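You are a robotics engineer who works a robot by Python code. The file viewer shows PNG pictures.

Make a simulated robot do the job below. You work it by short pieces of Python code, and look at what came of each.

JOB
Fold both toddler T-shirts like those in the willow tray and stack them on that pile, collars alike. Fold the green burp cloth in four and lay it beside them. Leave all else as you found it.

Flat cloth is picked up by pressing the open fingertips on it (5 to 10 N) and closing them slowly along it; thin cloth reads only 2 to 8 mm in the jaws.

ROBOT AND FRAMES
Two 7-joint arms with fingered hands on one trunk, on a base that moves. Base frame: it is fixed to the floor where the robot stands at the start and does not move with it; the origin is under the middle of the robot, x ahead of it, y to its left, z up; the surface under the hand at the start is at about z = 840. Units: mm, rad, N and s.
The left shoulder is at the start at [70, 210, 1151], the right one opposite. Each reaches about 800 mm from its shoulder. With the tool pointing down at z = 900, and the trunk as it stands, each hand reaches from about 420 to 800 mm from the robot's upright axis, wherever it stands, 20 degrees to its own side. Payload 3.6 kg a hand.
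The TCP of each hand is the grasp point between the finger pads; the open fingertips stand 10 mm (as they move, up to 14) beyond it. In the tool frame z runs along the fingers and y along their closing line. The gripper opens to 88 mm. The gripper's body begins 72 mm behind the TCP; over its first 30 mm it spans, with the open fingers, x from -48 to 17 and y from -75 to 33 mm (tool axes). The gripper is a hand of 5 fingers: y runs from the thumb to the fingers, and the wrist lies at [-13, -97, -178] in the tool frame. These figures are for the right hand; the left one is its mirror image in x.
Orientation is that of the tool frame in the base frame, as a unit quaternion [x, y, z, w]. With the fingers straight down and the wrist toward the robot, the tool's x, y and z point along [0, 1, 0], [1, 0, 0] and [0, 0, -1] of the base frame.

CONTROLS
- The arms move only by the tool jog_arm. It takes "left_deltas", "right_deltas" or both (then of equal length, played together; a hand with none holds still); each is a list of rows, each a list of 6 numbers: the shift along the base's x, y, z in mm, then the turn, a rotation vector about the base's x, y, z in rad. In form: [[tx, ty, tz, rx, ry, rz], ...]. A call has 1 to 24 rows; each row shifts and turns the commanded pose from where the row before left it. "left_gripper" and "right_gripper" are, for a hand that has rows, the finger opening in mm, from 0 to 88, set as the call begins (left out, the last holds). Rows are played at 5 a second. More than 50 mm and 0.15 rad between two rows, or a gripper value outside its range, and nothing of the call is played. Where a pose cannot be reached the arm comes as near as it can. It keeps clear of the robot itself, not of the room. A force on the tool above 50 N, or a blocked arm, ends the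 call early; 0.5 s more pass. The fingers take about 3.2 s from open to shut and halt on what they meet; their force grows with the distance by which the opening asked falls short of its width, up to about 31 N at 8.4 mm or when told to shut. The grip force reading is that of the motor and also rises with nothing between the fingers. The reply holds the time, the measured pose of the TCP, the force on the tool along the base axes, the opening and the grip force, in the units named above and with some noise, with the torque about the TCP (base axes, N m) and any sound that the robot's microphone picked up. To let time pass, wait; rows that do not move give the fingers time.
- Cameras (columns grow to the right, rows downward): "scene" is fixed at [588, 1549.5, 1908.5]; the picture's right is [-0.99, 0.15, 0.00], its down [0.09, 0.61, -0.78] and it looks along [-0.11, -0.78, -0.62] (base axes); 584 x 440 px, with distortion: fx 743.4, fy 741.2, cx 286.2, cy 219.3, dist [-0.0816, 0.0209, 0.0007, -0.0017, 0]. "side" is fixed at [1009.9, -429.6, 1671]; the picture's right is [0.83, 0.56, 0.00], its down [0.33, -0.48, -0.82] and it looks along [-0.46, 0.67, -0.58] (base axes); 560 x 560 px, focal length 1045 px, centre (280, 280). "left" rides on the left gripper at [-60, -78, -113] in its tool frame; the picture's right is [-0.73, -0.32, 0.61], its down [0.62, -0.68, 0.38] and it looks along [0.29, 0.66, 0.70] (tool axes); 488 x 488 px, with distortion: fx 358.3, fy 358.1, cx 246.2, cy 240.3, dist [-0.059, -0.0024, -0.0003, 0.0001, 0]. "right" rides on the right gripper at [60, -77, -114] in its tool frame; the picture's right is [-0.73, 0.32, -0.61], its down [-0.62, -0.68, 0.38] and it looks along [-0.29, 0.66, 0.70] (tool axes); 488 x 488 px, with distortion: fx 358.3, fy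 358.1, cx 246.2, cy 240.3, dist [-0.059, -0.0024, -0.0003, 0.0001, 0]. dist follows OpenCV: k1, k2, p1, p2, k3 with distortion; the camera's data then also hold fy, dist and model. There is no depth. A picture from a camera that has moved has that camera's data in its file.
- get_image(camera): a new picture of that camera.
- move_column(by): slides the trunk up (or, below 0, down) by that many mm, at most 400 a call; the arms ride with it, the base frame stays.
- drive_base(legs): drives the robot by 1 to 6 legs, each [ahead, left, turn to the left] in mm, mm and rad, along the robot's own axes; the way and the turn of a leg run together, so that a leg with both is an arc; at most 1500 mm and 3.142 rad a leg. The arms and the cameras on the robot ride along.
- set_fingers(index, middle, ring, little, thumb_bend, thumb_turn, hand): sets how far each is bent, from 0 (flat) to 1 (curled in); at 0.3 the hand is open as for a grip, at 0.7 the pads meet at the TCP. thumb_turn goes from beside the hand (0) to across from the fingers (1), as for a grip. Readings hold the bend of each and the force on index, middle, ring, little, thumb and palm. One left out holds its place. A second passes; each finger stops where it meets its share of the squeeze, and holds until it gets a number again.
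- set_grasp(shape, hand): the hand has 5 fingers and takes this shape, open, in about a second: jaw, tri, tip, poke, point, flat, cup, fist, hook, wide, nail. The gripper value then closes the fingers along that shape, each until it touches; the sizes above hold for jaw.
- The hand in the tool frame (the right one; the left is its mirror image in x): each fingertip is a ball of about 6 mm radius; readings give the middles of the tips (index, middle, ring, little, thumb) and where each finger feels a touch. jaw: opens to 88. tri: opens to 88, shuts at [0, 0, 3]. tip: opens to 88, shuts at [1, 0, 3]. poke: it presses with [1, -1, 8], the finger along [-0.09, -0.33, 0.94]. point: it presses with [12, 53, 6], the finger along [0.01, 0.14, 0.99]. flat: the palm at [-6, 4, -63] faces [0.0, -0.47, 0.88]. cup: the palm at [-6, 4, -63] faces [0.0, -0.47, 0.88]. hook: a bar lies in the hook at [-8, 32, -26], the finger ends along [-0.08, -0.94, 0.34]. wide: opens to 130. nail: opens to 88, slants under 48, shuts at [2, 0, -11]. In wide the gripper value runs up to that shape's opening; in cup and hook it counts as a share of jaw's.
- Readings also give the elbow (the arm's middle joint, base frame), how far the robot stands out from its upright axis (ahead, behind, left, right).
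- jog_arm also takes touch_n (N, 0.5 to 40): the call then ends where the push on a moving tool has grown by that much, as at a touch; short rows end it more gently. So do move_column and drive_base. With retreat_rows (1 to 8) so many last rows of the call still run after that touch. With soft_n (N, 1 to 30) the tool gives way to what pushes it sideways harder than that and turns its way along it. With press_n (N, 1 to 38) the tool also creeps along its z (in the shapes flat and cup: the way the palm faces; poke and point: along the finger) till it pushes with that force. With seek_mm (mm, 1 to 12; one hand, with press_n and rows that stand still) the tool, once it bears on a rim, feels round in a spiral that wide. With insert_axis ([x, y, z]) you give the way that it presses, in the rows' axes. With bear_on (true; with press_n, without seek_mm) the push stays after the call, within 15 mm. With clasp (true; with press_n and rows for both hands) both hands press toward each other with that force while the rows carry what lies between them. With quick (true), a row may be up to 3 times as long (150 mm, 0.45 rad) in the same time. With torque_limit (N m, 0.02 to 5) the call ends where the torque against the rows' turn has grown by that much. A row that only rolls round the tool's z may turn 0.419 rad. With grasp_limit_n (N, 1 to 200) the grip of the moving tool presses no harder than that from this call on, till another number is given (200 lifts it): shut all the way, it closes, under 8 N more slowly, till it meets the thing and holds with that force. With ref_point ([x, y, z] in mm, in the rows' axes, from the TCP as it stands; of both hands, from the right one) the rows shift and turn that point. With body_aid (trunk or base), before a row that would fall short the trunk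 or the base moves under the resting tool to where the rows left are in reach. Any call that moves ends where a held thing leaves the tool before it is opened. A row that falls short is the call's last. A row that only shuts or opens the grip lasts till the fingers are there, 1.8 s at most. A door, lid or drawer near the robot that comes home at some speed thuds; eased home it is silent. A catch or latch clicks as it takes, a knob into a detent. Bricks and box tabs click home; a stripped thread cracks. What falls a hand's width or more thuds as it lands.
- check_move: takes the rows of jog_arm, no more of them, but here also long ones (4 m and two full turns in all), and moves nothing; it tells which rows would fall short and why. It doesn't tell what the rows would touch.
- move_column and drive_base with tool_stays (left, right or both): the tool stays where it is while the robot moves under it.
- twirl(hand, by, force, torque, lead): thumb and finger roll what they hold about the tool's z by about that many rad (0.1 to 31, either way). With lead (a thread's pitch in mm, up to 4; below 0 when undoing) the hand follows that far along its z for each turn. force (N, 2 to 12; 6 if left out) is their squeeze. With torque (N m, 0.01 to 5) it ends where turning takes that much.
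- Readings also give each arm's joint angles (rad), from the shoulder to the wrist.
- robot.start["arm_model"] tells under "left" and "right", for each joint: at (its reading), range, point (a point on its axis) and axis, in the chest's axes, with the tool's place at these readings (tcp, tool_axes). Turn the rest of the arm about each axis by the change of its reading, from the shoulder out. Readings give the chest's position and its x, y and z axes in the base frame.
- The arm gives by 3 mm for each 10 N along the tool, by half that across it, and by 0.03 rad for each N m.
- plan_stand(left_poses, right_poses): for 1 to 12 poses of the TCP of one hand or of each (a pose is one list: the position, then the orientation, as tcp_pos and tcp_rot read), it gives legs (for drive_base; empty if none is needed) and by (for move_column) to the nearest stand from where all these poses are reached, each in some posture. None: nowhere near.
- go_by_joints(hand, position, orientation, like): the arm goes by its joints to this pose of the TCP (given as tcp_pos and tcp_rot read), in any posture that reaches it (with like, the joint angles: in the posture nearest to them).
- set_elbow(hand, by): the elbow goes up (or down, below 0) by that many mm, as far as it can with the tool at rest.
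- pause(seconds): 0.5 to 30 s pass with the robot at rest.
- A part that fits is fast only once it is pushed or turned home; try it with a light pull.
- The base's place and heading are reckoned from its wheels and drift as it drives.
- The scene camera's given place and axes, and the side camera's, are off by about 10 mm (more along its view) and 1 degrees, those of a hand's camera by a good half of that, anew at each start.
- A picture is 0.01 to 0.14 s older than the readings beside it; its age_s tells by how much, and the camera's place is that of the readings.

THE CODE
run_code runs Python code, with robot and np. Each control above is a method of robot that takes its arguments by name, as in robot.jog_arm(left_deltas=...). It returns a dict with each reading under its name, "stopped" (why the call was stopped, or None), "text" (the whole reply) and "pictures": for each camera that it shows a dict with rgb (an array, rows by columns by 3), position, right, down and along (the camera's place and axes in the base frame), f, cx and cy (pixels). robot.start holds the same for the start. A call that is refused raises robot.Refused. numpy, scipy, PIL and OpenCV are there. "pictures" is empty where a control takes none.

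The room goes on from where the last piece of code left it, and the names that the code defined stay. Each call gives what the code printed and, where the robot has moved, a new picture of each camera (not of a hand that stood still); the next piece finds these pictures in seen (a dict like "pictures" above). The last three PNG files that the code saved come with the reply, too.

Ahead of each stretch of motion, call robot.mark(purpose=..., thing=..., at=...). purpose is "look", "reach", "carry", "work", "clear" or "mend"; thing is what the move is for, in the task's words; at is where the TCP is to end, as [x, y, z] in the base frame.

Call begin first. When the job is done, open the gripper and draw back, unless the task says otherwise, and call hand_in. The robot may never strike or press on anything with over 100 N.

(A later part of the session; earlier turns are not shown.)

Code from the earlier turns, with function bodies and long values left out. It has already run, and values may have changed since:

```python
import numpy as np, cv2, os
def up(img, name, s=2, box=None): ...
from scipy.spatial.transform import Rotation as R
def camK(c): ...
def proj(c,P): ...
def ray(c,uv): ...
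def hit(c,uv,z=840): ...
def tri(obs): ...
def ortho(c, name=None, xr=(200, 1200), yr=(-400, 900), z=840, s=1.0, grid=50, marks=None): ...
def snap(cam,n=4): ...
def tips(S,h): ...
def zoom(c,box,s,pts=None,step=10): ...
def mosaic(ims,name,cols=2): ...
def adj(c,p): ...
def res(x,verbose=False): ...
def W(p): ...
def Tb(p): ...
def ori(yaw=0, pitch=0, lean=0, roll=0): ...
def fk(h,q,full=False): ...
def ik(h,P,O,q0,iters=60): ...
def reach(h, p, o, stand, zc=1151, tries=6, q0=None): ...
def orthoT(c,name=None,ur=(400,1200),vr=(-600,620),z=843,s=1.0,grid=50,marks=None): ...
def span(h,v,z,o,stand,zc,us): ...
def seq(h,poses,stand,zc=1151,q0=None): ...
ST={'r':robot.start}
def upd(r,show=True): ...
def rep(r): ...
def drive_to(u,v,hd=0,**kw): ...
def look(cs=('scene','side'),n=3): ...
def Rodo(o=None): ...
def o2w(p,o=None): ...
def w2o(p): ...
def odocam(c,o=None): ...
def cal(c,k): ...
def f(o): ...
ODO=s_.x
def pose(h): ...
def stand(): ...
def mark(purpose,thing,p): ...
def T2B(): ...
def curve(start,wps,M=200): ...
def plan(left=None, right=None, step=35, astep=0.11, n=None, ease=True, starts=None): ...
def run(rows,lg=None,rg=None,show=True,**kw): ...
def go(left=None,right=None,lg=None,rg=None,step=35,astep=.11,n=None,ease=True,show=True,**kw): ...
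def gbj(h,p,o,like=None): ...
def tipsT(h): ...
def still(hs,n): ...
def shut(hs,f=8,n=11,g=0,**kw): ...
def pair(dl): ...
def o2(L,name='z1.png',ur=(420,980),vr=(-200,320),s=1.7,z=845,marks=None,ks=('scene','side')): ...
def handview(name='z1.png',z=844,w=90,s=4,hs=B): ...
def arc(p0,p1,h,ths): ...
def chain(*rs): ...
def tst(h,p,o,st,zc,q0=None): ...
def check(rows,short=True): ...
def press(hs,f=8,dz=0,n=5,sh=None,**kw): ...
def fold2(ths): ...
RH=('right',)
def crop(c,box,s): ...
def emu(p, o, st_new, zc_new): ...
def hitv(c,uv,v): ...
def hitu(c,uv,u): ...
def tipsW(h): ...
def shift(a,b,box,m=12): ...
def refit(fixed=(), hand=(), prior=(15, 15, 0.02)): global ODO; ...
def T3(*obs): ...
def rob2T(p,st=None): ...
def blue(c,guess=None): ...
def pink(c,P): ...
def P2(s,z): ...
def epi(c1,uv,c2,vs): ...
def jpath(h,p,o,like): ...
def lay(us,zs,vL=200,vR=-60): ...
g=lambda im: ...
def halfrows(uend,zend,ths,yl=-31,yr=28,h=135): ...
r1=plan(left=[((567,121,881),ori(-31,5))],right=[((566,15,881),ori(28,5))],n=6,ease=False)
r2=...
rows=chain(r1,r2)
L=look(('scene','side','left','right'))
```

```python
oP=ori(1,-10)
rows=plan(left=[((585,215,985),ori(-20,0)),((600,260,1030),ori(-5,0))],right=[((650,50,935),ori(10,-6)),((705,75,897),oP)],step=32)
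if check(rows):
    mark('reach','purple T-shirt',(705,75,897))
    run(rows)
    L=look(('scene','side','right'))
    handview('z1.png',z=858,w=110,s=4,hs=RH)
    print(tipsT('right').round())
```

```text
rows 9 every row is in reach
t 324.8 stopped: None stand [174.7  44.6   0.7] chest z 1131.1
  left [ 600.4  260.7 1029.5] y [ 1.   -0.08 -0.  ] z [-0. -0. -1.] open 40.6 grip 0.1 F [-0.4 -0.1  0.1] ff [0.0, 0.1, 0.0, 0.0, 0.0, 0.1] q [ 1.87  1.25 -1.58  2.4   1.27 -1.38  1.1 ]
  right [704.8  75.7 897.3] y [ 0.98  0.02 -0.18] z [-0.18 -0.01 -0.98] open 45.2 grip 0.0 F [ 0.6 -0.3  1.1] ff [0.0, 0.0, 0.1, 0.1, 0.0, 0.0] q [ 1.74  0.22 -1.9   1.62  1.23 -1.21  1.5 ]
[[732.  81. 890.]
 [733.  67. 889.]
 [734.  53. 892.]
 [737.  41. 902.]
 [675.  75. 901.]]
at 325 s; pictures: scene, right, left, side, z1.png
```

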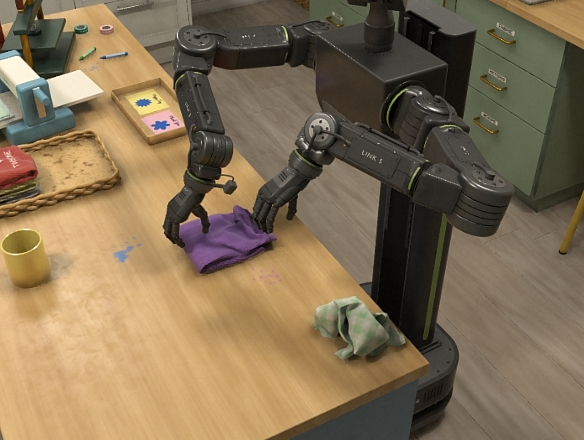

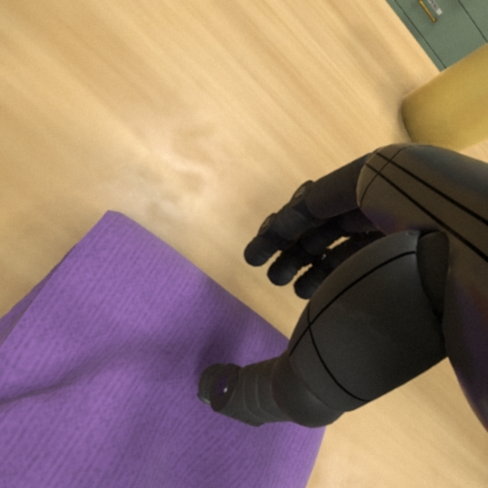

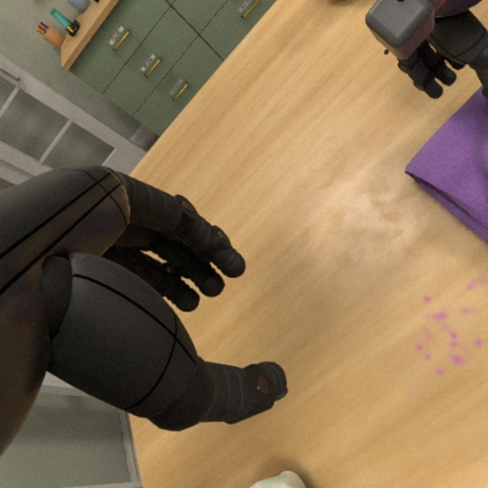

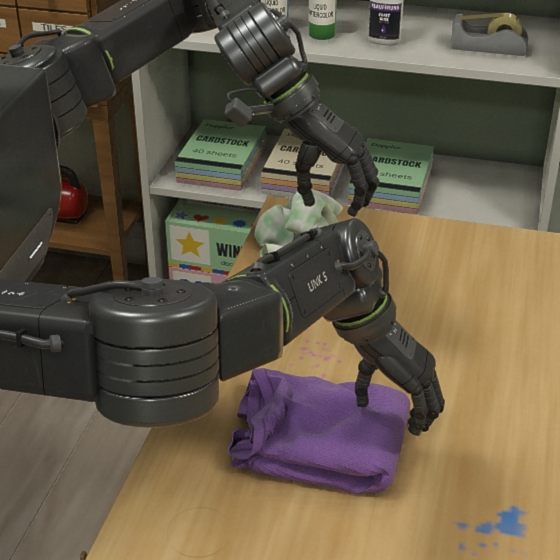

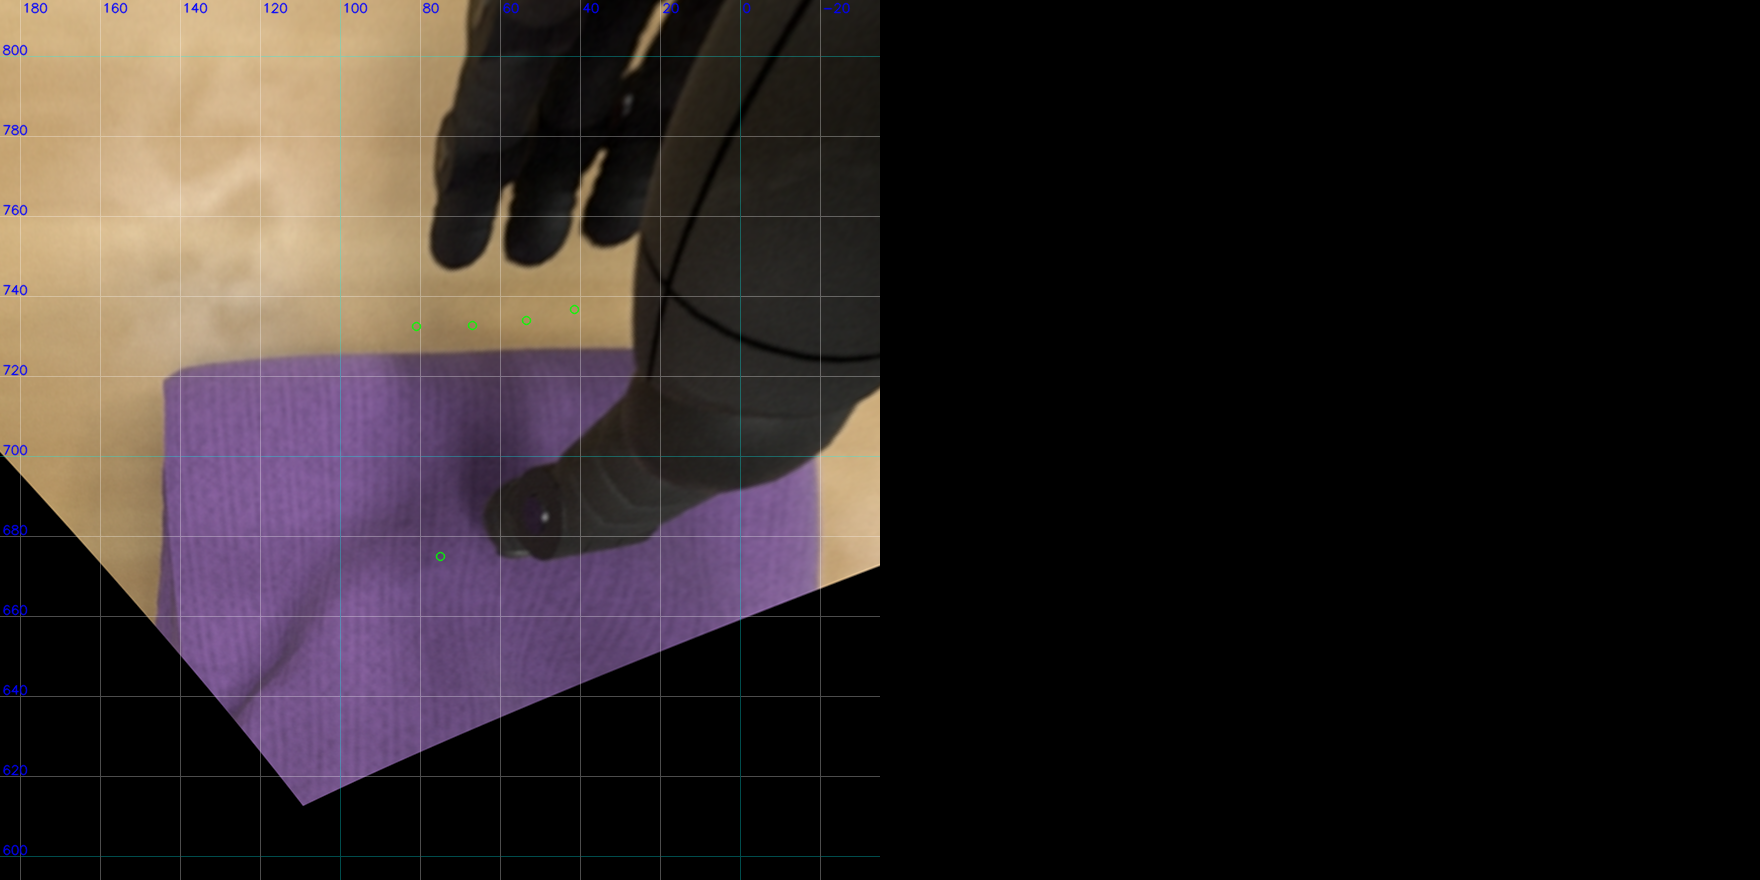

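```python
mark('reach','purple T-shirt',(706,75,854))
go(right=[((707,75,868),oP)],step=20,show=False)
r=press(RH,6,11,6)
if Tb(ST['r']['right_ft_force'])[2]>4:
    shut(RH,6,9,grasp_limit_n=14)
L=look(('side','right')); mosaic([g(crop(L['side'],(200,300,460,520),3.6)),g(crop(L['right'],(60,170,378,488),2.49))],'z1.png')
```

```text
t 327.9 stopped: None stand [174.7  44.6   0.7] chest z 1130.6
  left [ 600.5  260.6 1029.4] y [ 1.   -0.09 -0.  ] z [-0. -0. -1.] open 40.6 grip 0.1 F [-0.5 -0.4 -0.2] ff [0.1, 0.0, 0.1, 0.0, 0.0, 0.0] q [ 1.87  1.25 -1.57  2.4   1.27 -1.38  1.1 ]
  right [706.9  74.2 858.8] y [ 0.98  0.01 -0.17] z [-0.17 -0.   -0.98] open 44.9 grip 0.0 F [0.1 0.2 1.9] ff [0.0, 0.1, 0.0, 0.0, 0.1, 0.0] q [ 1.68  0.2  -1.96  1.6   1.16 -1.15  1.55]
at 328 s; pictures: scene, right, side, z1.png
```

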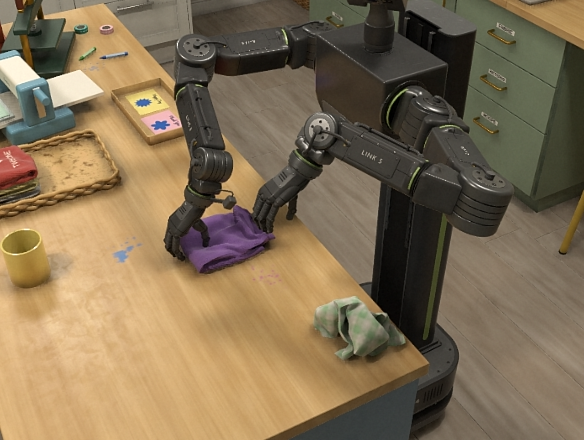

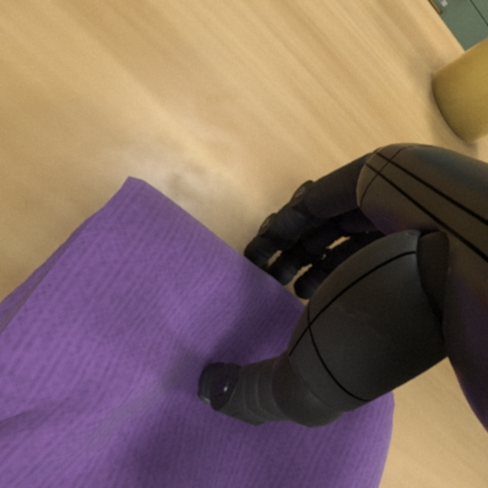

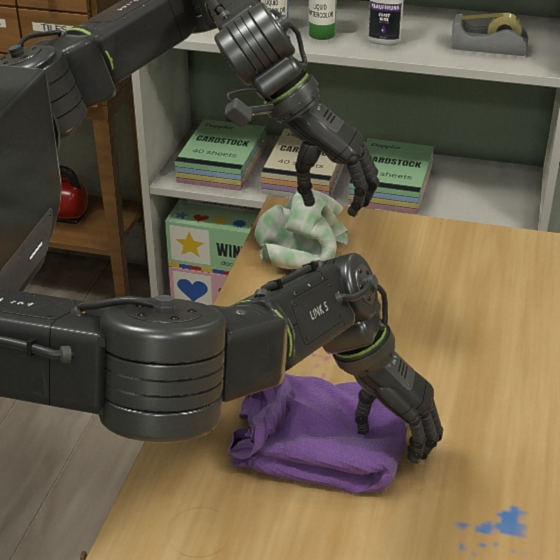

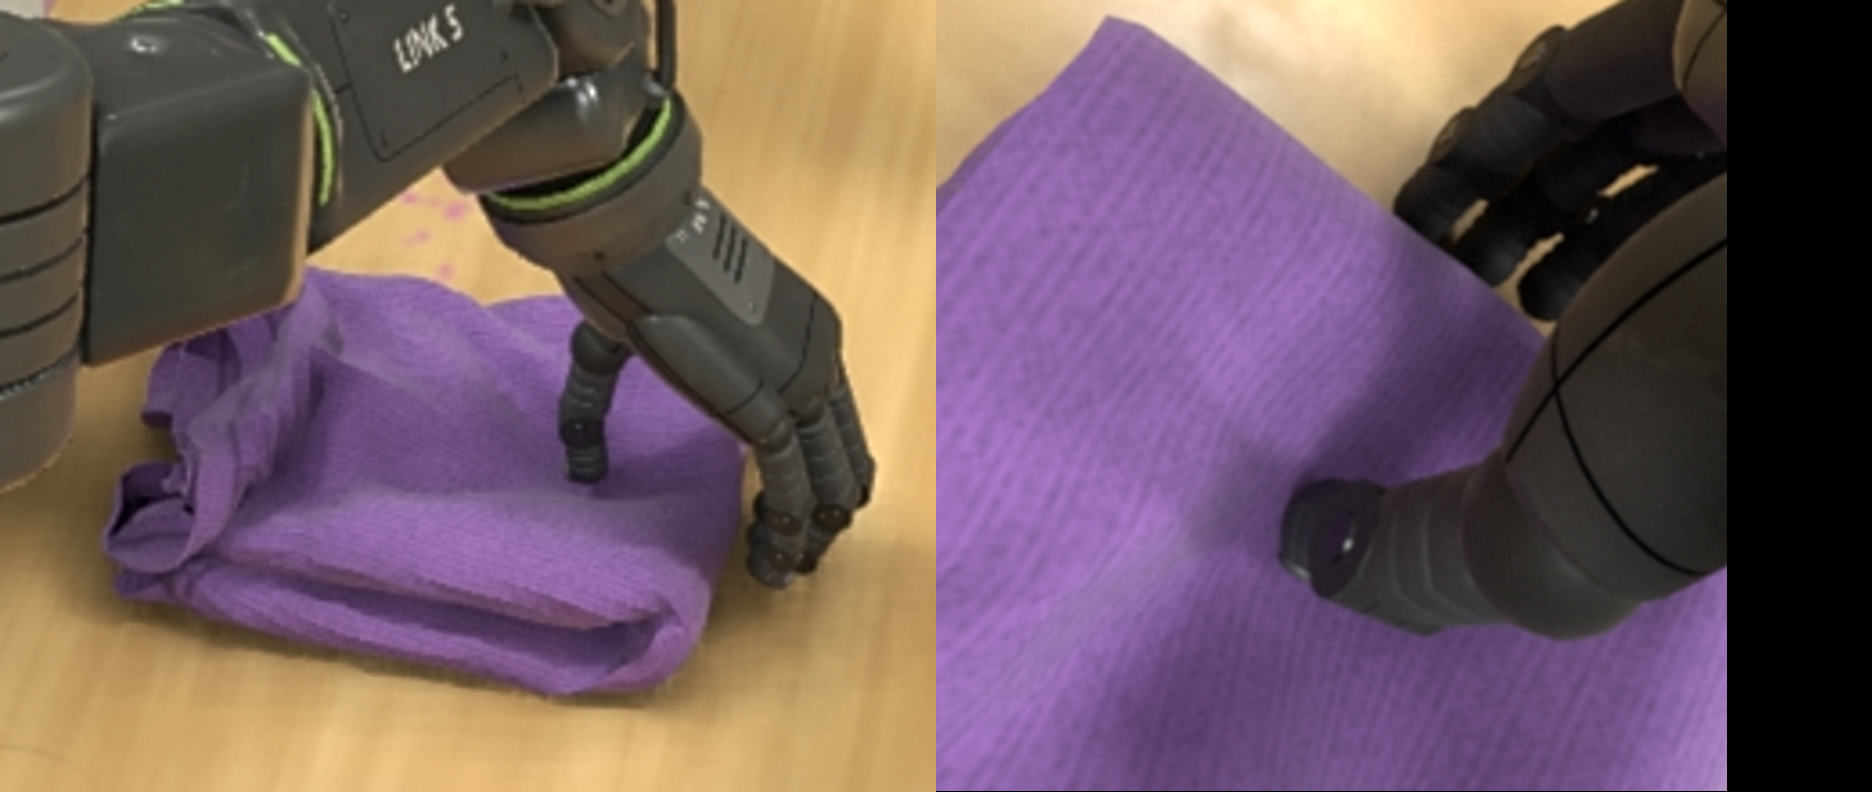

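```python
r=press(RH,6,3,5)
if Tb(ST['r']['right_ft_force'])[2]>4:
    shut(RH,6,9,grasp_limit_n=14)
L=look(('side','right')); mosaic([g(crop(L['side'],(200,300,460,520),3.6)),g(crop(L['right'],(60,170,378,488),2.49))],'z1.png')
```

```text
t 329.2 stopped: None stand [174.7  44.6   0.7] chest z 1130.7
  left [ 600.3  260.7 1029.5] y [ 1.   -0.09 -0.  ] z [-0. -0. -1.] open 40.6 grip 0.0 F [-0.3 -0.5 -0.3] ff [0.0, 0.0, 0.0, 0.0, 0.0, 0.1] q [ 1.87  1.25 -1.57  2.4   1.27 -1.38  1.1 ]
  right [706.8  74.  855. ] y [ 0.98  0.01 -0.17] z [-0.17 -0.   -0.98] open 44.9 grip 0.1 F [1.5 0.9 3.6] ff [0.8, 0.0, 0.0, 0.0, 0.0, 0.0] q [ 1.67  0.2  -1.96  1.59  1.16 -1.14  1.55]
at 329 s; pictures: scene, right, side, z1.png
```

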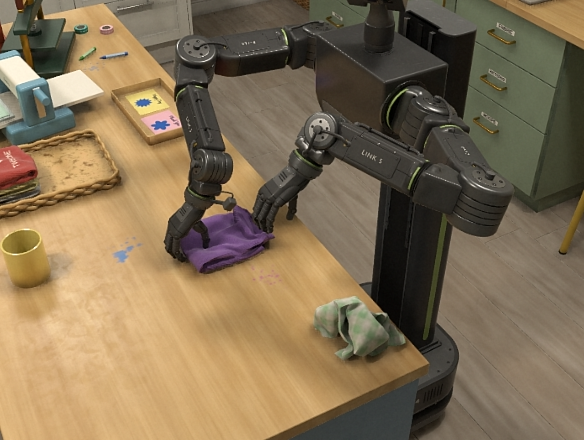

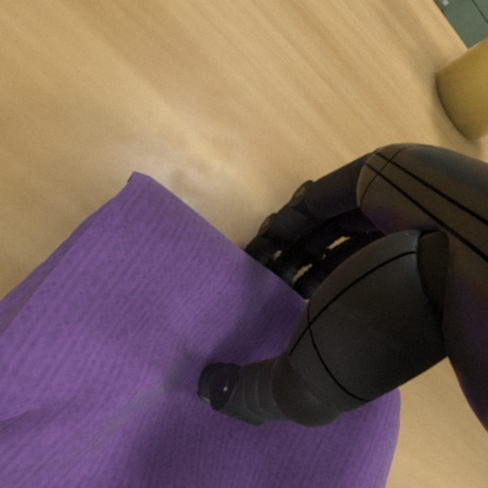

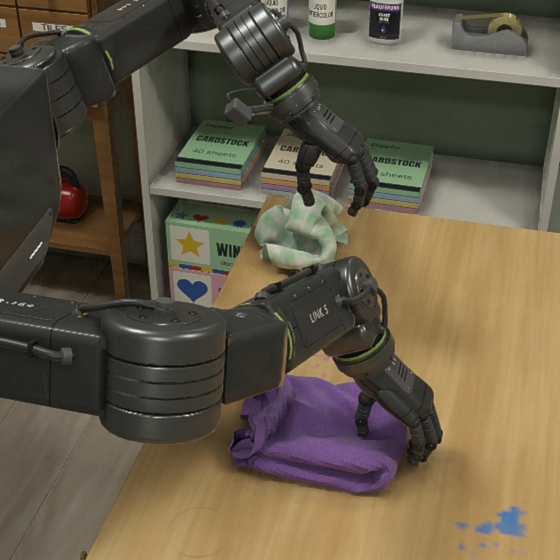

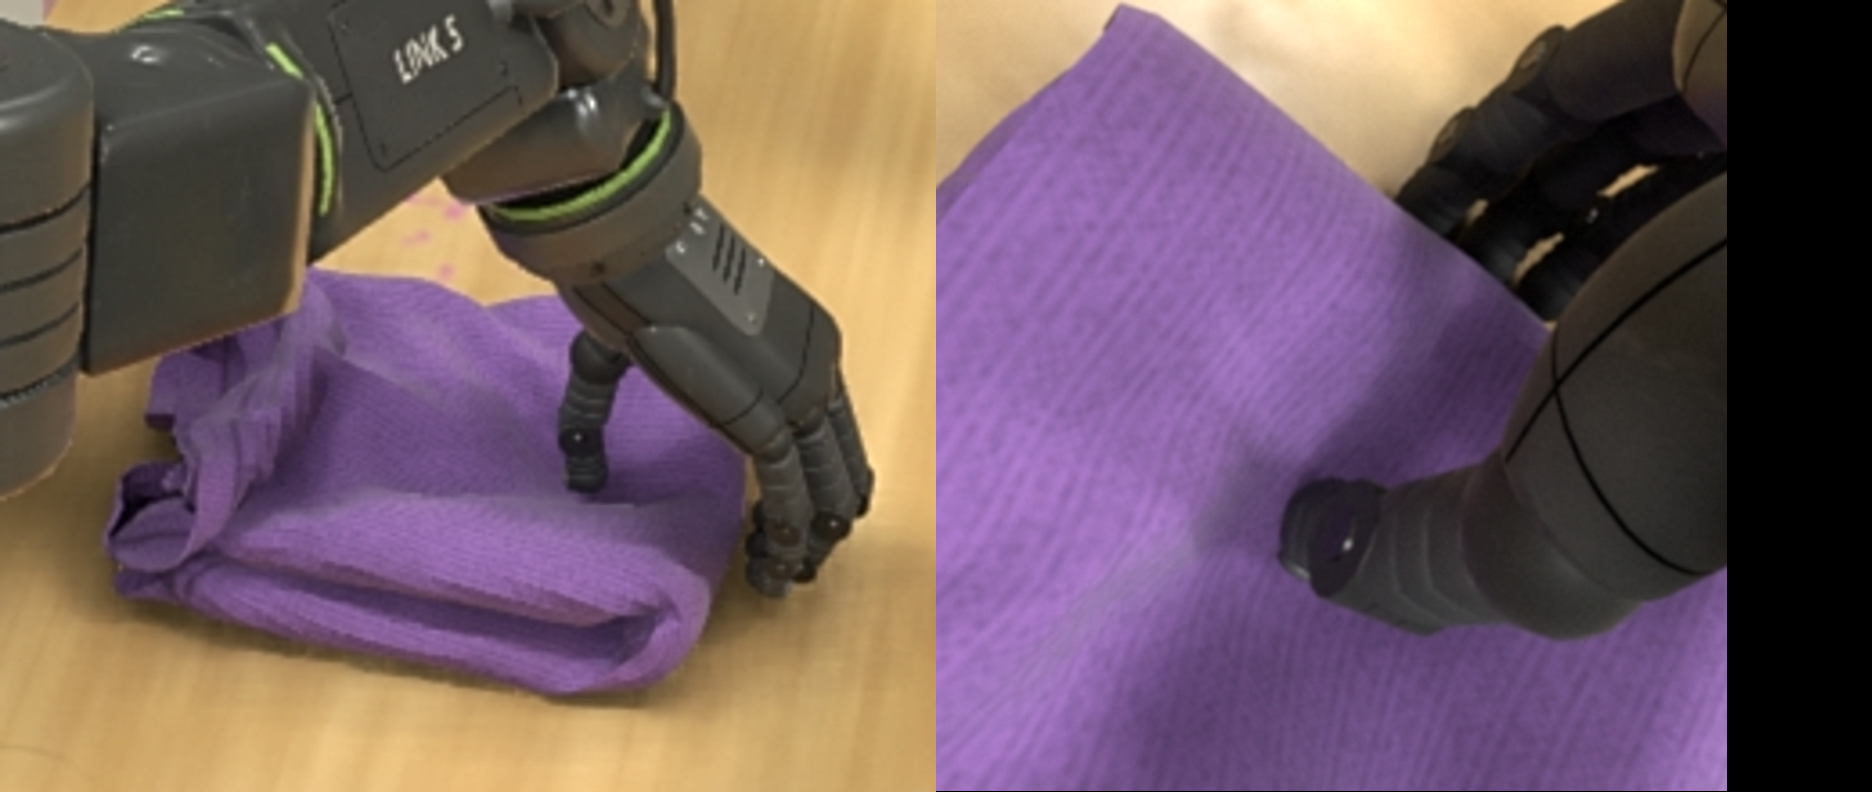

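```python
shut(RH,6,9,grasp_limit_n=14)
L=look(('side','right')); mosaic([g(crop(L['side'],(200,300,460,520),3.6)),g(crop(L['right'],(60,170,378,488),2.49))],'z1.png')
```

```text
t 333.4 stopped: None stand [174.7  44.6   0.7] chest z 1130.7
  left [ 600.1  260.8 1030.1] y [ 1.   -0.09 -0.  ] z [-0.  0. -1.] open 40.6 grip 0.1 F [-0.1 -0.7  0. ] ff [0.0, 0.0, 0.0, 0.1, 0.0, 0.0] q [ 1.87  1.25 -1.57  2.4   1.27 -1.38  1.1 ]
  right [706.1  74.5 854.7] y [ 0.98  0.01 -0.17] z [-0.17 -0.   -0.98] open 0.0 grip 14.3 F [-0.2  0.3  6.6] ff [0.0, 0.0, 0.0, 0.0, 0.1, 0.0] q [ 1.67  0.2  -1.96  1.59  1.16 -1.14  1.55]
at 333 s; pictures: scene, right, side, z1.png
```

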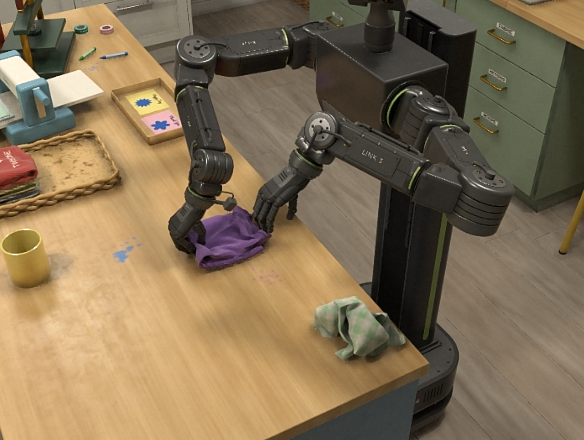

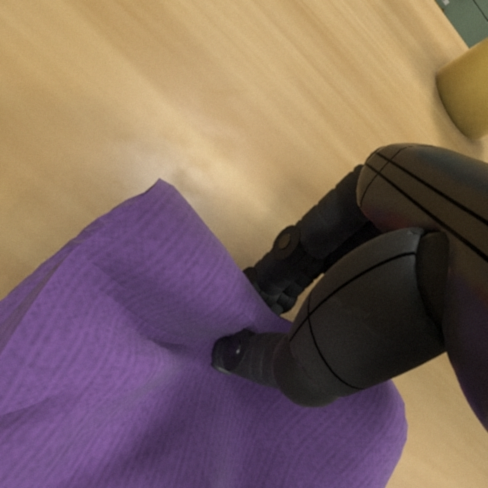

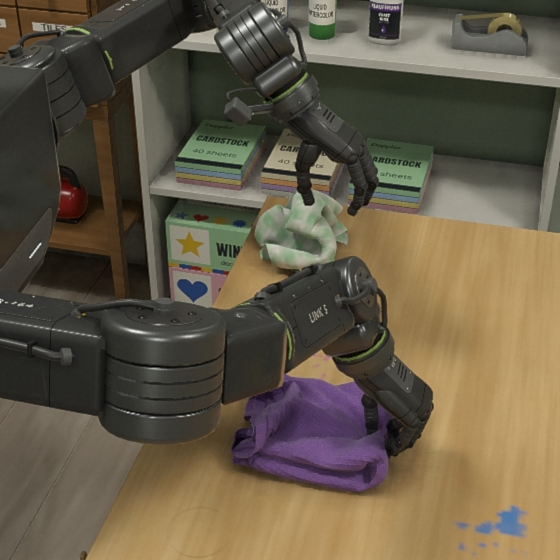

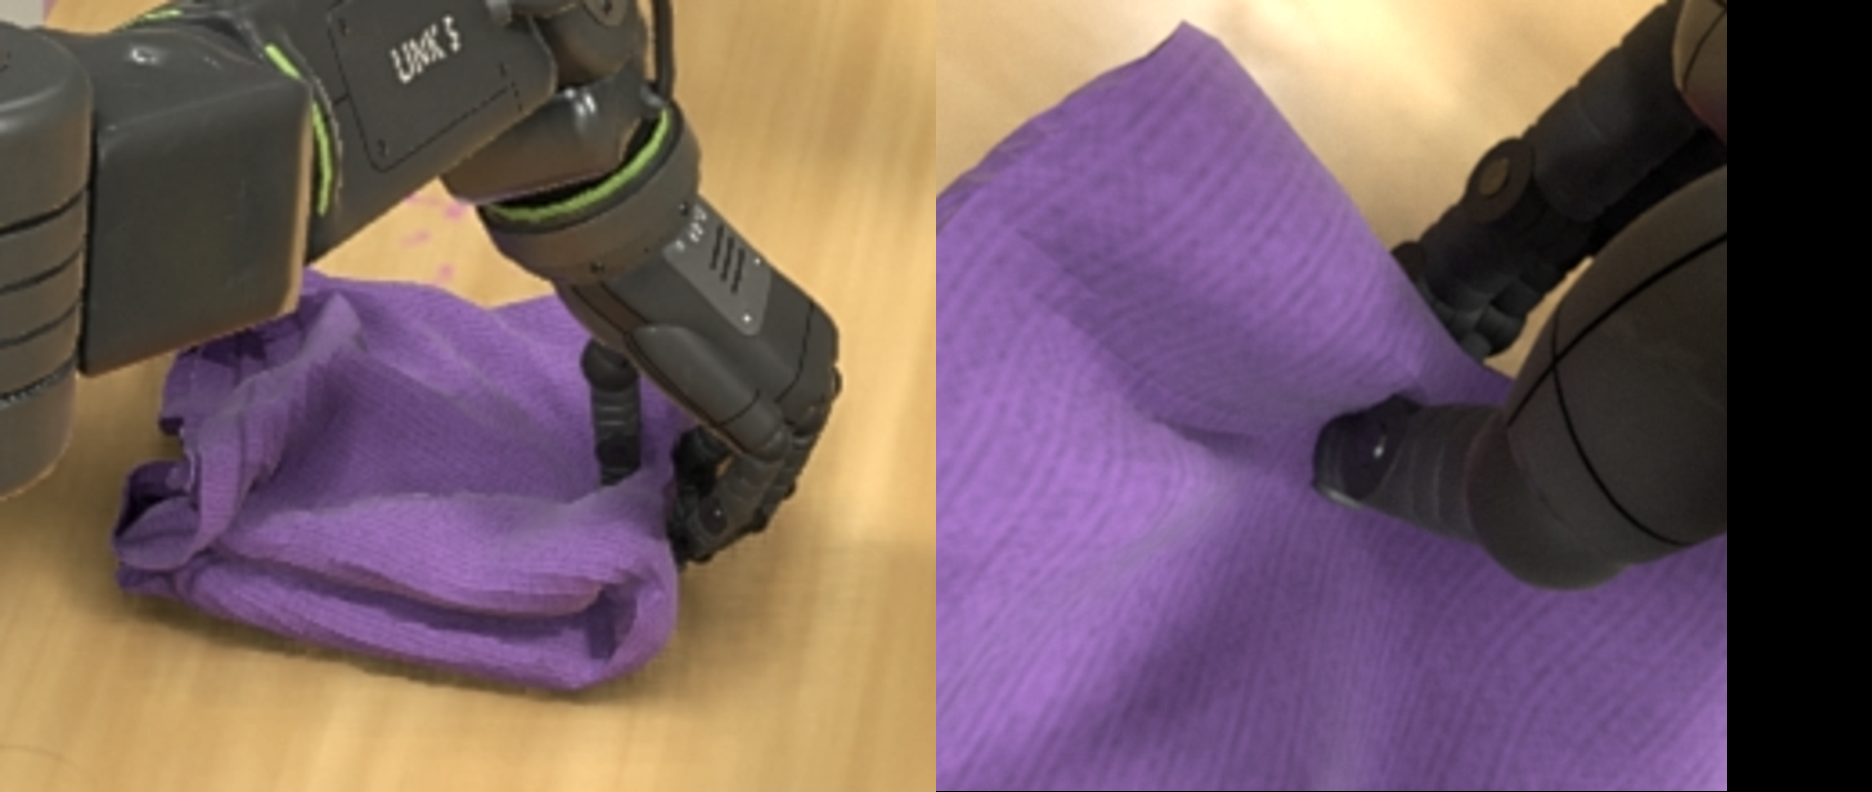

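```python
rows=plan(right=[((698,73,915),ori(1,-6)),((665,50,1000),ori(1,2)),((670,-20,1075),ori(1,12))],step=26)
if check(rows):
    mark('carry','purple T-shirt',(670,-20,1075))
    run(rows)
    L=look(('scene','side','left'))
    mosaic([g(crop(L['side'],(200,200,560,560),2.3)),g(crop(L['scene'],(130,90,310,270),4.6))],'z1.png')
```

```text
rows 13 every row is in reach
t 336.7 stopped: None stand [174.7  44.6   0.7] chest z 1130.4
  left [ 600.7  260.7 1029.9] y [ 1.   -0.09 -0.  ] z [-0.  0. -1.] open 40.6 grip 0.1 F [-0.8 -0.1  0.4] ff [0.0, 0.0, 0.0, 0.1, 0.0, 0.0] q [ 1.87  1.25 -1.57  2.4   1.27 -1.38  1.1 ]
  right [ 671.1  -20.7 1072.8] y [0.98 0.02 0.2 ] z [ 0.2   0.   -0.98] open 0.0 grip 14.1 F [0.2 0.1 0.3] ff [0.1, 0.0, 0.0, 0.0, 0.1, 0.0] q [ 2.32  0.56 -2.02  2.17  1.19 -1.2   1.69]
at 338 s; pictures: scene, right, side, z1.png
```

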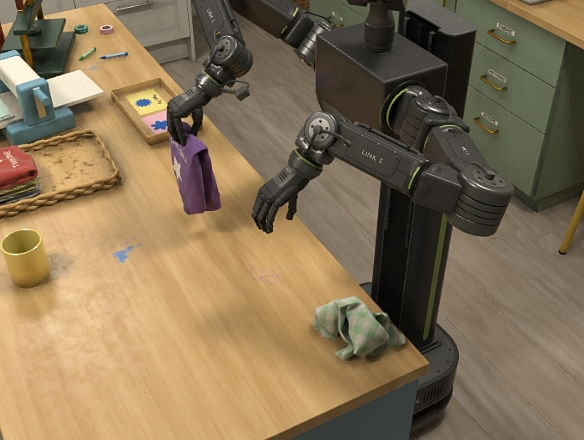

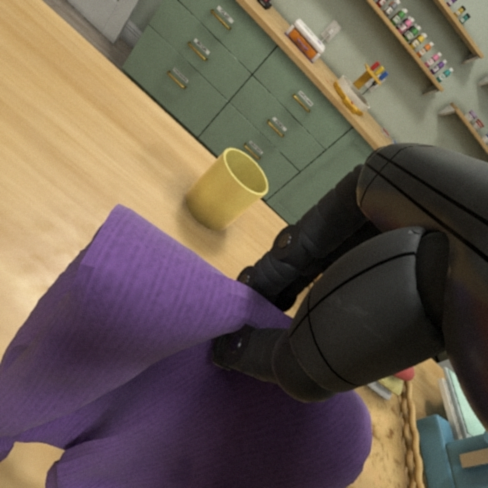

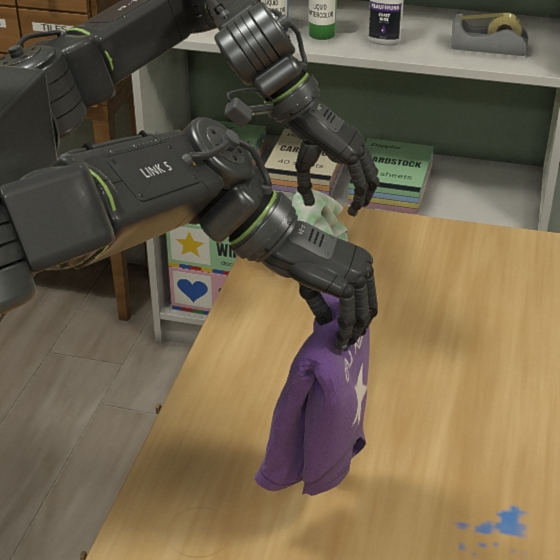

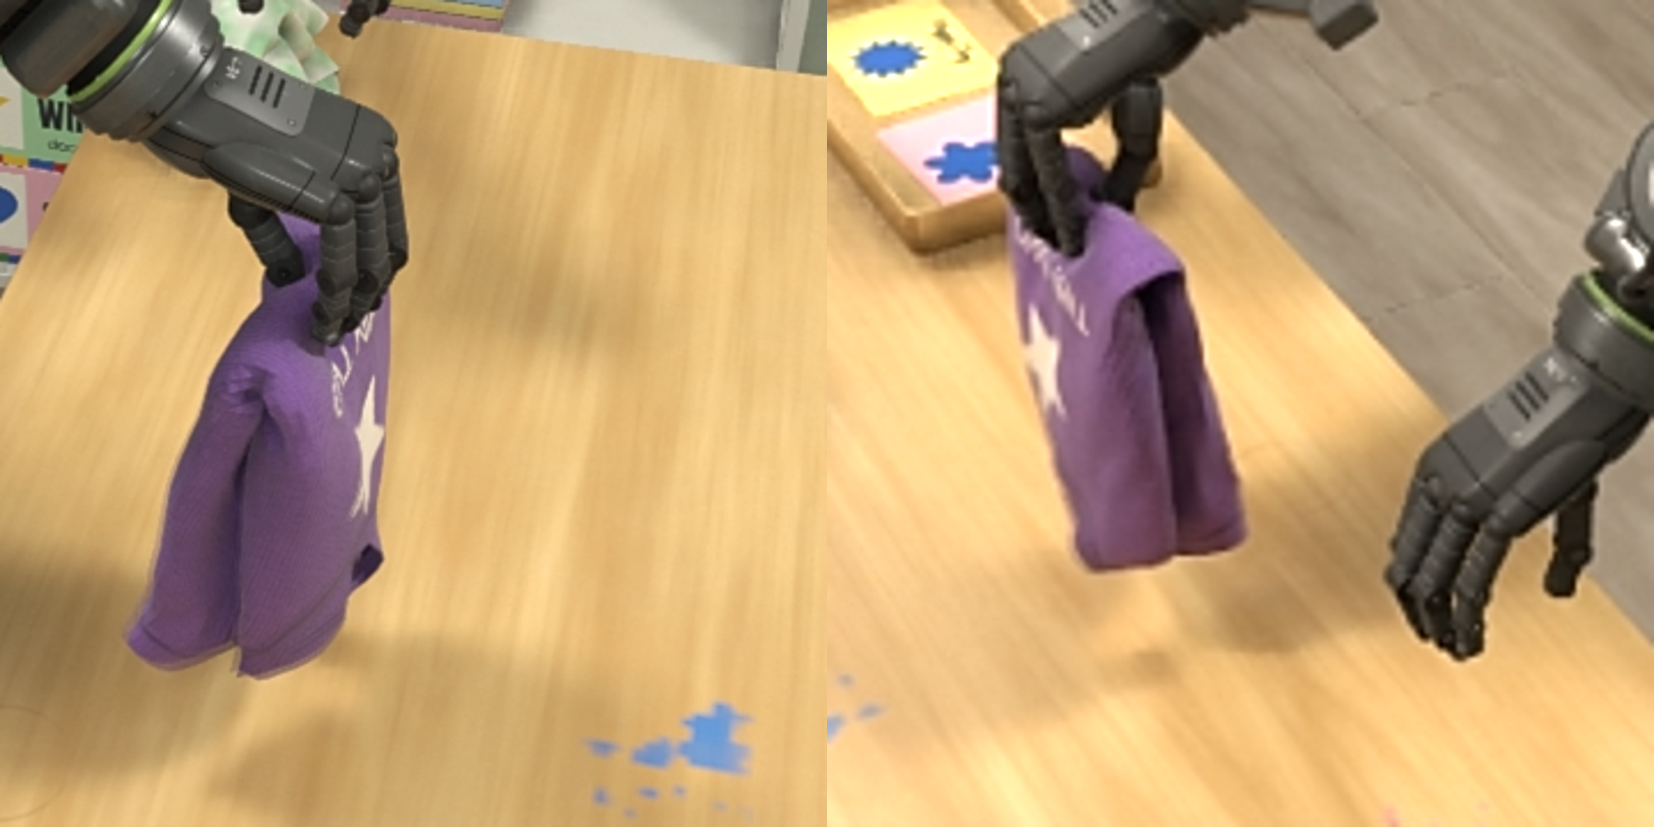

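```python
mosaic([zoom(L['side'],(240,400,380,510),6),zoom(L['scene'],(165,170,235,225),12)],'z1.png')
mosaic([g(zoom(L['scene'],(0,125,130,225),10))],'z2.png',1)
print(hitv(L['scene'],[(187,213),(204,212),(220,208)],50).round())
print(hitv(L['side'],[(257,479),(272,491),(305,494)],-95).round())
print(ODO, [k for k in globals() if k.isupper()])
```

```text
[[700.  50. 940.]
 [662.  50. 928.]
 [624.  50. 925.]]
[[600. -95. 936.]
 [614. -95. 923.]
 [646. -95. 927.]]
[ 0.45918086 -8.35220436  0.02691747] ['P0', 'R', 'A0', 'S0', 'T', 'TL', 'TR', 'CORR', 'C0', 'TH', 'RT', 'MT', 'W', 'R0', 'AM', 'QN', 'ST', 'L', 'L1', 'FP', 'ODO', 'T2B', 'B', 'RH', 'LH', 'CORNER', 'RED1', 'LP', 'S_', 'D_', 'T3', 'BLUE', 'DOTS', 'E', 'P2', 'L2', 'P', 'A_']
at 338 s; pictures: z1.png, z2.png
```

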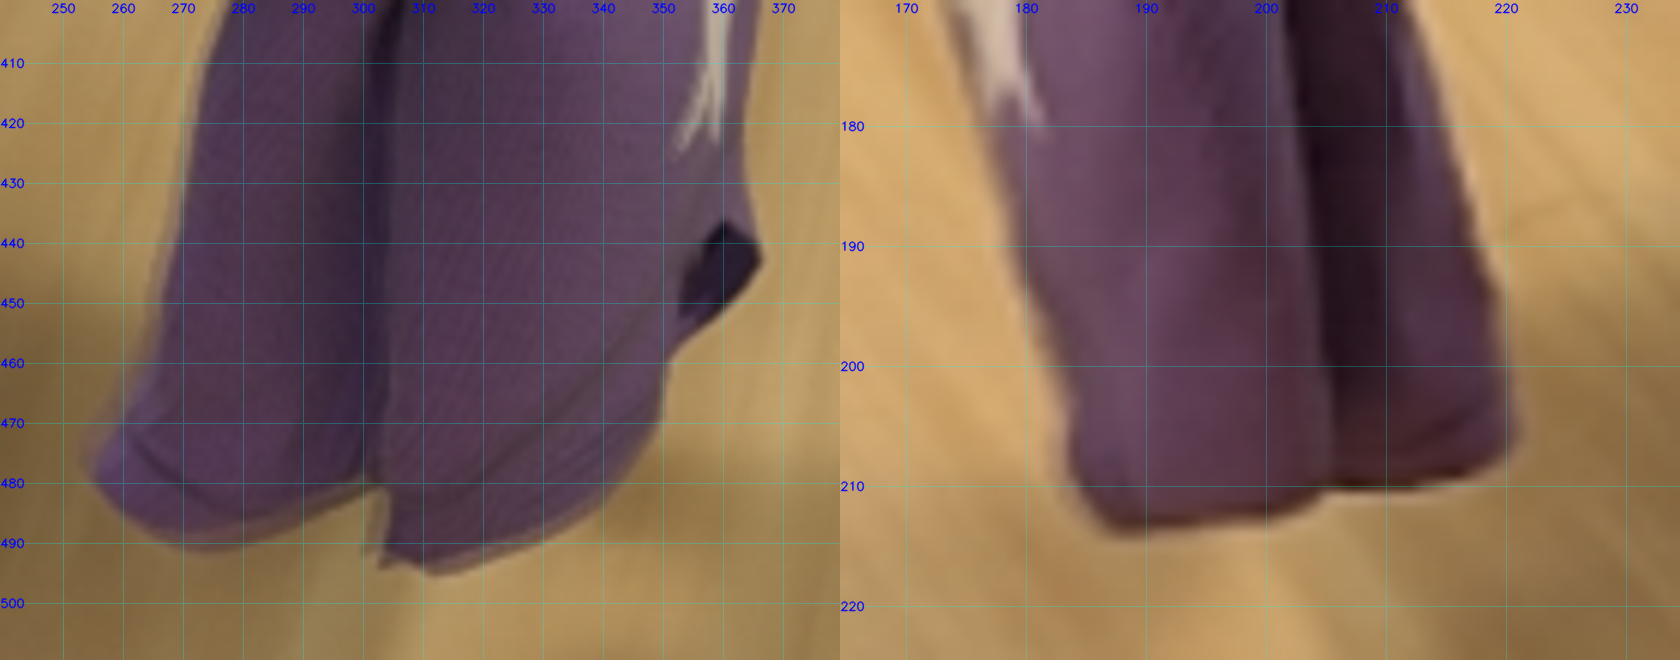

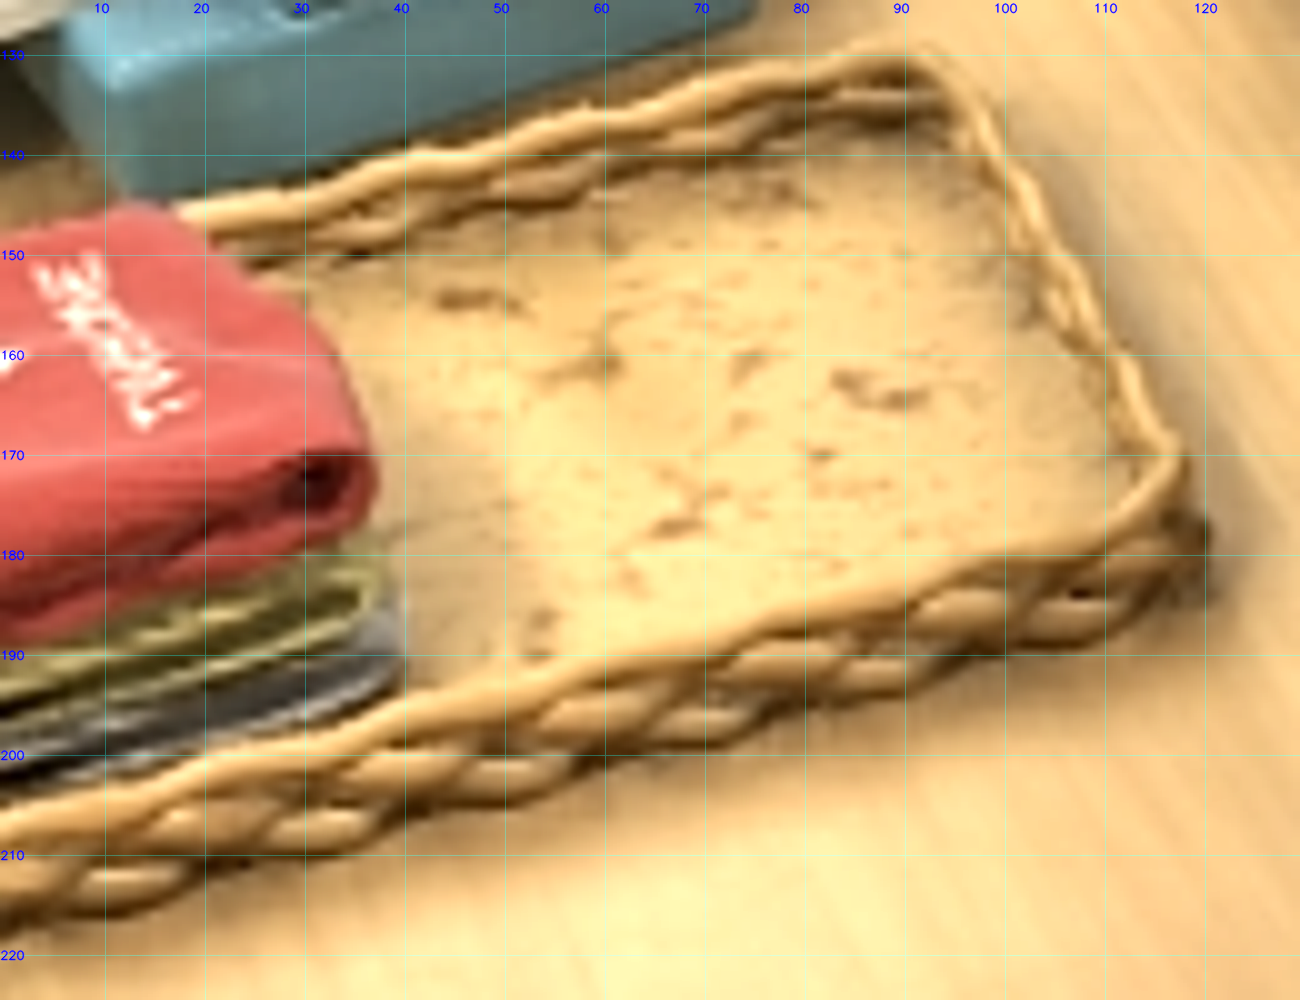

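```python
def arcpath(s0,s1,n=9):
    su,sv,sh=s0; u,v,hd=s1; th=np.radians(hd-sh)
    d=R.from_euler('z',-sh,degrees=True).apply([u-su,v-sv,0])[:2]
    A=lambda t:np.array([[np.sin(t),-(1-np.cos(t))],[1-np.cos(t),np.sin(t)]])/th
    d=np.linalg.solve(A(th),d); out=[]
    for s in np.linspace(0,1,n):
        p=R.from_euler('z',sh,degrees=True).apply(np.r_[A(th*s)@d,0])[:2]+[su,sv]; h=sh+np.degrees(th*s)
        out.append((p[0],p[1],h))
    return out
for s0 in [(183,0,0),stand()]:
    print([(round(a),round(b),round(c),'lim',round(409-(125*(np.cos(np.radians(c))+abs(np.sin(np.radians(c))))+100))) for a,b,c in arcpath(s0,(146,-335,74))])
pc=(900,-330,1125); oc=ori(-1,50)
rows=plan(right=[((760,-170,1118),ori(2,35)),(pc,oc)],step=32)
check(rows)
q=np.array(ST['r']['right_joint angles'])
for s_ in arcpath(stand(),(146,-335,74)):
    c,q,pts=reach('right',pc,oc,s_,1131,tries=1,q0=q); print(np.round(s_),round(c,1),q.round(2))
for p,o in [((990,-375,1135),ori(-1,55)),((1150,-384,1110),ori(-1,60)),((1145,-384,1070),ori(-1,60)),((1005,-388,1000),ori(-1,52)),((945,-390,945),ori(-1,45))]:
    c,q,pts=reach('right',p,o,(146,-335,74),1131,tries=1,q0=q); print(p,round(c,1),q.round(2))
```

```text
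[(183, 0, 0, 'lim', 184), (155, -35, 9, 'lim', 166), (133, -75, 18, 'lim', 151), (117, -117, 28, 'lim', 140), (108, -161, 37, 'lim', 134), (107, -206, 46, 'lim', 132), (113, -251, 56, 'lim', 135), (126, -294, 65, 'lim', 143), (146, -335, 74, 'lim', 154)]
[(175, 45, 1, 'lim', 183), (145, 4, 10, 'lim', 164), (121, -42, 19, 'lim', 150), (105, -90, 28, 'lim', 140), (97, -140, 37, 'lim', 134), (98, -191, 47, 'lim', 132), (106, -242, 56, 'lim', 135), (122, -290, 65, 'lim', 143), (146, -335, 74, 'lim', 154)]
rows 15 every row is in reach
[175.  45.   1.] 0.2 [ 1.98  1.04 -2.06  1.45  0.1  -0.38  1.72]
[145.   4.  10.] 0.2 [ 2.06  1.18 -2.13  1.51  0.14 -0.46  1.65]
[121. -42.  19.] 0.2 [ 2.16  1.33 -2.18  1.58  0.18 -0.55  1.54]
[105. -90.  28.] 0.2 [ 2.26  1.5  -2.19  1.66  0.21 -0.66  1.4 ]
[  97. -140.   37.] 0.2 [ 2.34  1.69 -2.15  1.75  0.23 -0.78  1.23]
[  98. -191.   47.] 0.2 [ 2.38  1.88 -2.05  1.84  0.22 -0.9   1.08]
[ 106. -242.   56.] 0.1 [ 2.38  2.05 -1.93  1.94  0.19 -1.01  0.96]
[ 122. -290.   65.] 0.1 [ 2.36  2.21 -1.8   2.04  0.17 -1.11  0.88]
[ 146. -335.   74.] 0.1 [ 2.34  2.36 -1.67  2.15  0.15 -1.2   0.82]
(990, -375, 1135) 0.6 [ 2.35  2.28 -1.64  1.76  0.14 -0.84  0.76]
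(1150, -384, 1110) 0.6 [ 2.83  1.82 -2.11  0.66 -0.25 -0.17  1.07]
(1145, -384, 1070) 0.7 [ 2.95  1.92 -2.12  0.69 -0.47 -0.14  1.16]
(1005, -388, 1000) 0.4 [ 2.36  2.4  -1.9   1.62 -0.15 -0.61  1.09]
(945, -390, 945) 0.0 [ 2.23  2.55 -1.96  1.83 -0.13 -0.72  1.19]
at 338 s; pictures: scene, side
```

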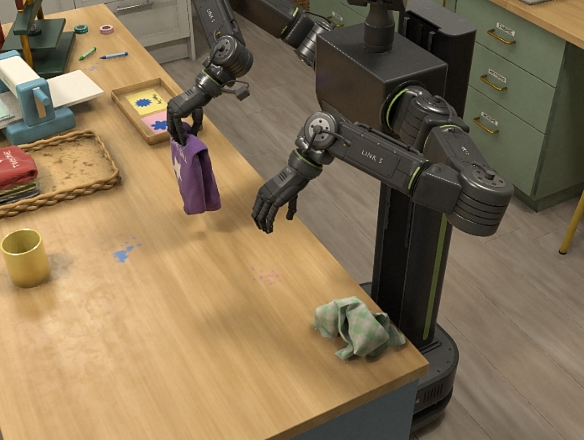

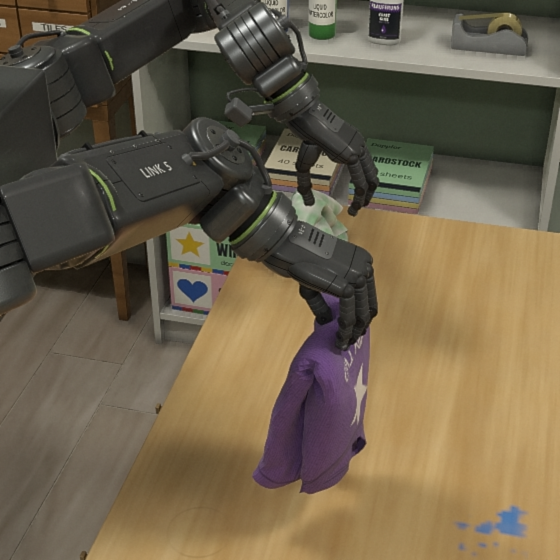

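```python
mark('carry','purple T-shirt',pc)
run(rows)
r=drive_to(146,-335,74,tool_stays='right')
L=look(('scene','side','left','right'))
```

```text
t 342.1 stopped: None stand [174.7  44.6   0.7] chest z 1130.8
  left [ 600.6  259.6 1030.1] y [ 1.   -0.09 -0.  ] z [-0.  0. -1.] open 40.6 grip 0.0 F [-0.5  0.1  0. ] ff [0.0, 0.0, 0.0, 0.0, 0.0, 0.0] q [ 1.87  1.25 -1.57  2.4   1.27 -1.38  1.1 ]
  right [ 899.5 -331.1 1125.3] y [ 0.64 -0.01  0.77] z [ 0.77 -0.01 -0.64] open 0.0 grip 14.1 F [-2.3  1.3  0.3] ff [0.1, 0.0, 0.1, 0.1, 0.0, 0.0] q [ 1.94  1.06 -2.    1.48  0.13 -0.4   1.66]
t 352.9 stopped: None stand [ 150.2 -350.5   74.5] chest z 1131.0
  left [  58.3  117.2 1030.3] y [ 0.36  0.93 -0.  ] z [-0. -0. -1.] open 40.6 grip 0.0 F [-0.1 -1.   0.1] ff [0.0, 0.0, 0.1, 0.0, 0.0, 0.1] q [ 1.87  1.24 -1.58  2.4   1.27 -1.38  1.1 ]
  right [ 903.2 -333.8 1125.6] y [ 0.64 -0.    0.77] z [ 0.77 -0.   -0.64] open 0.0 grip 13.8 F [1.3 0.  0.5] ff [0.0, 0.0, 0.0, 0.0, 0.0, 0.1] q [ 2.19  2.34 -1.64  2.16  0.14 -1.19  0.95]
at 355 s; pictures: scene, right, left, side
```

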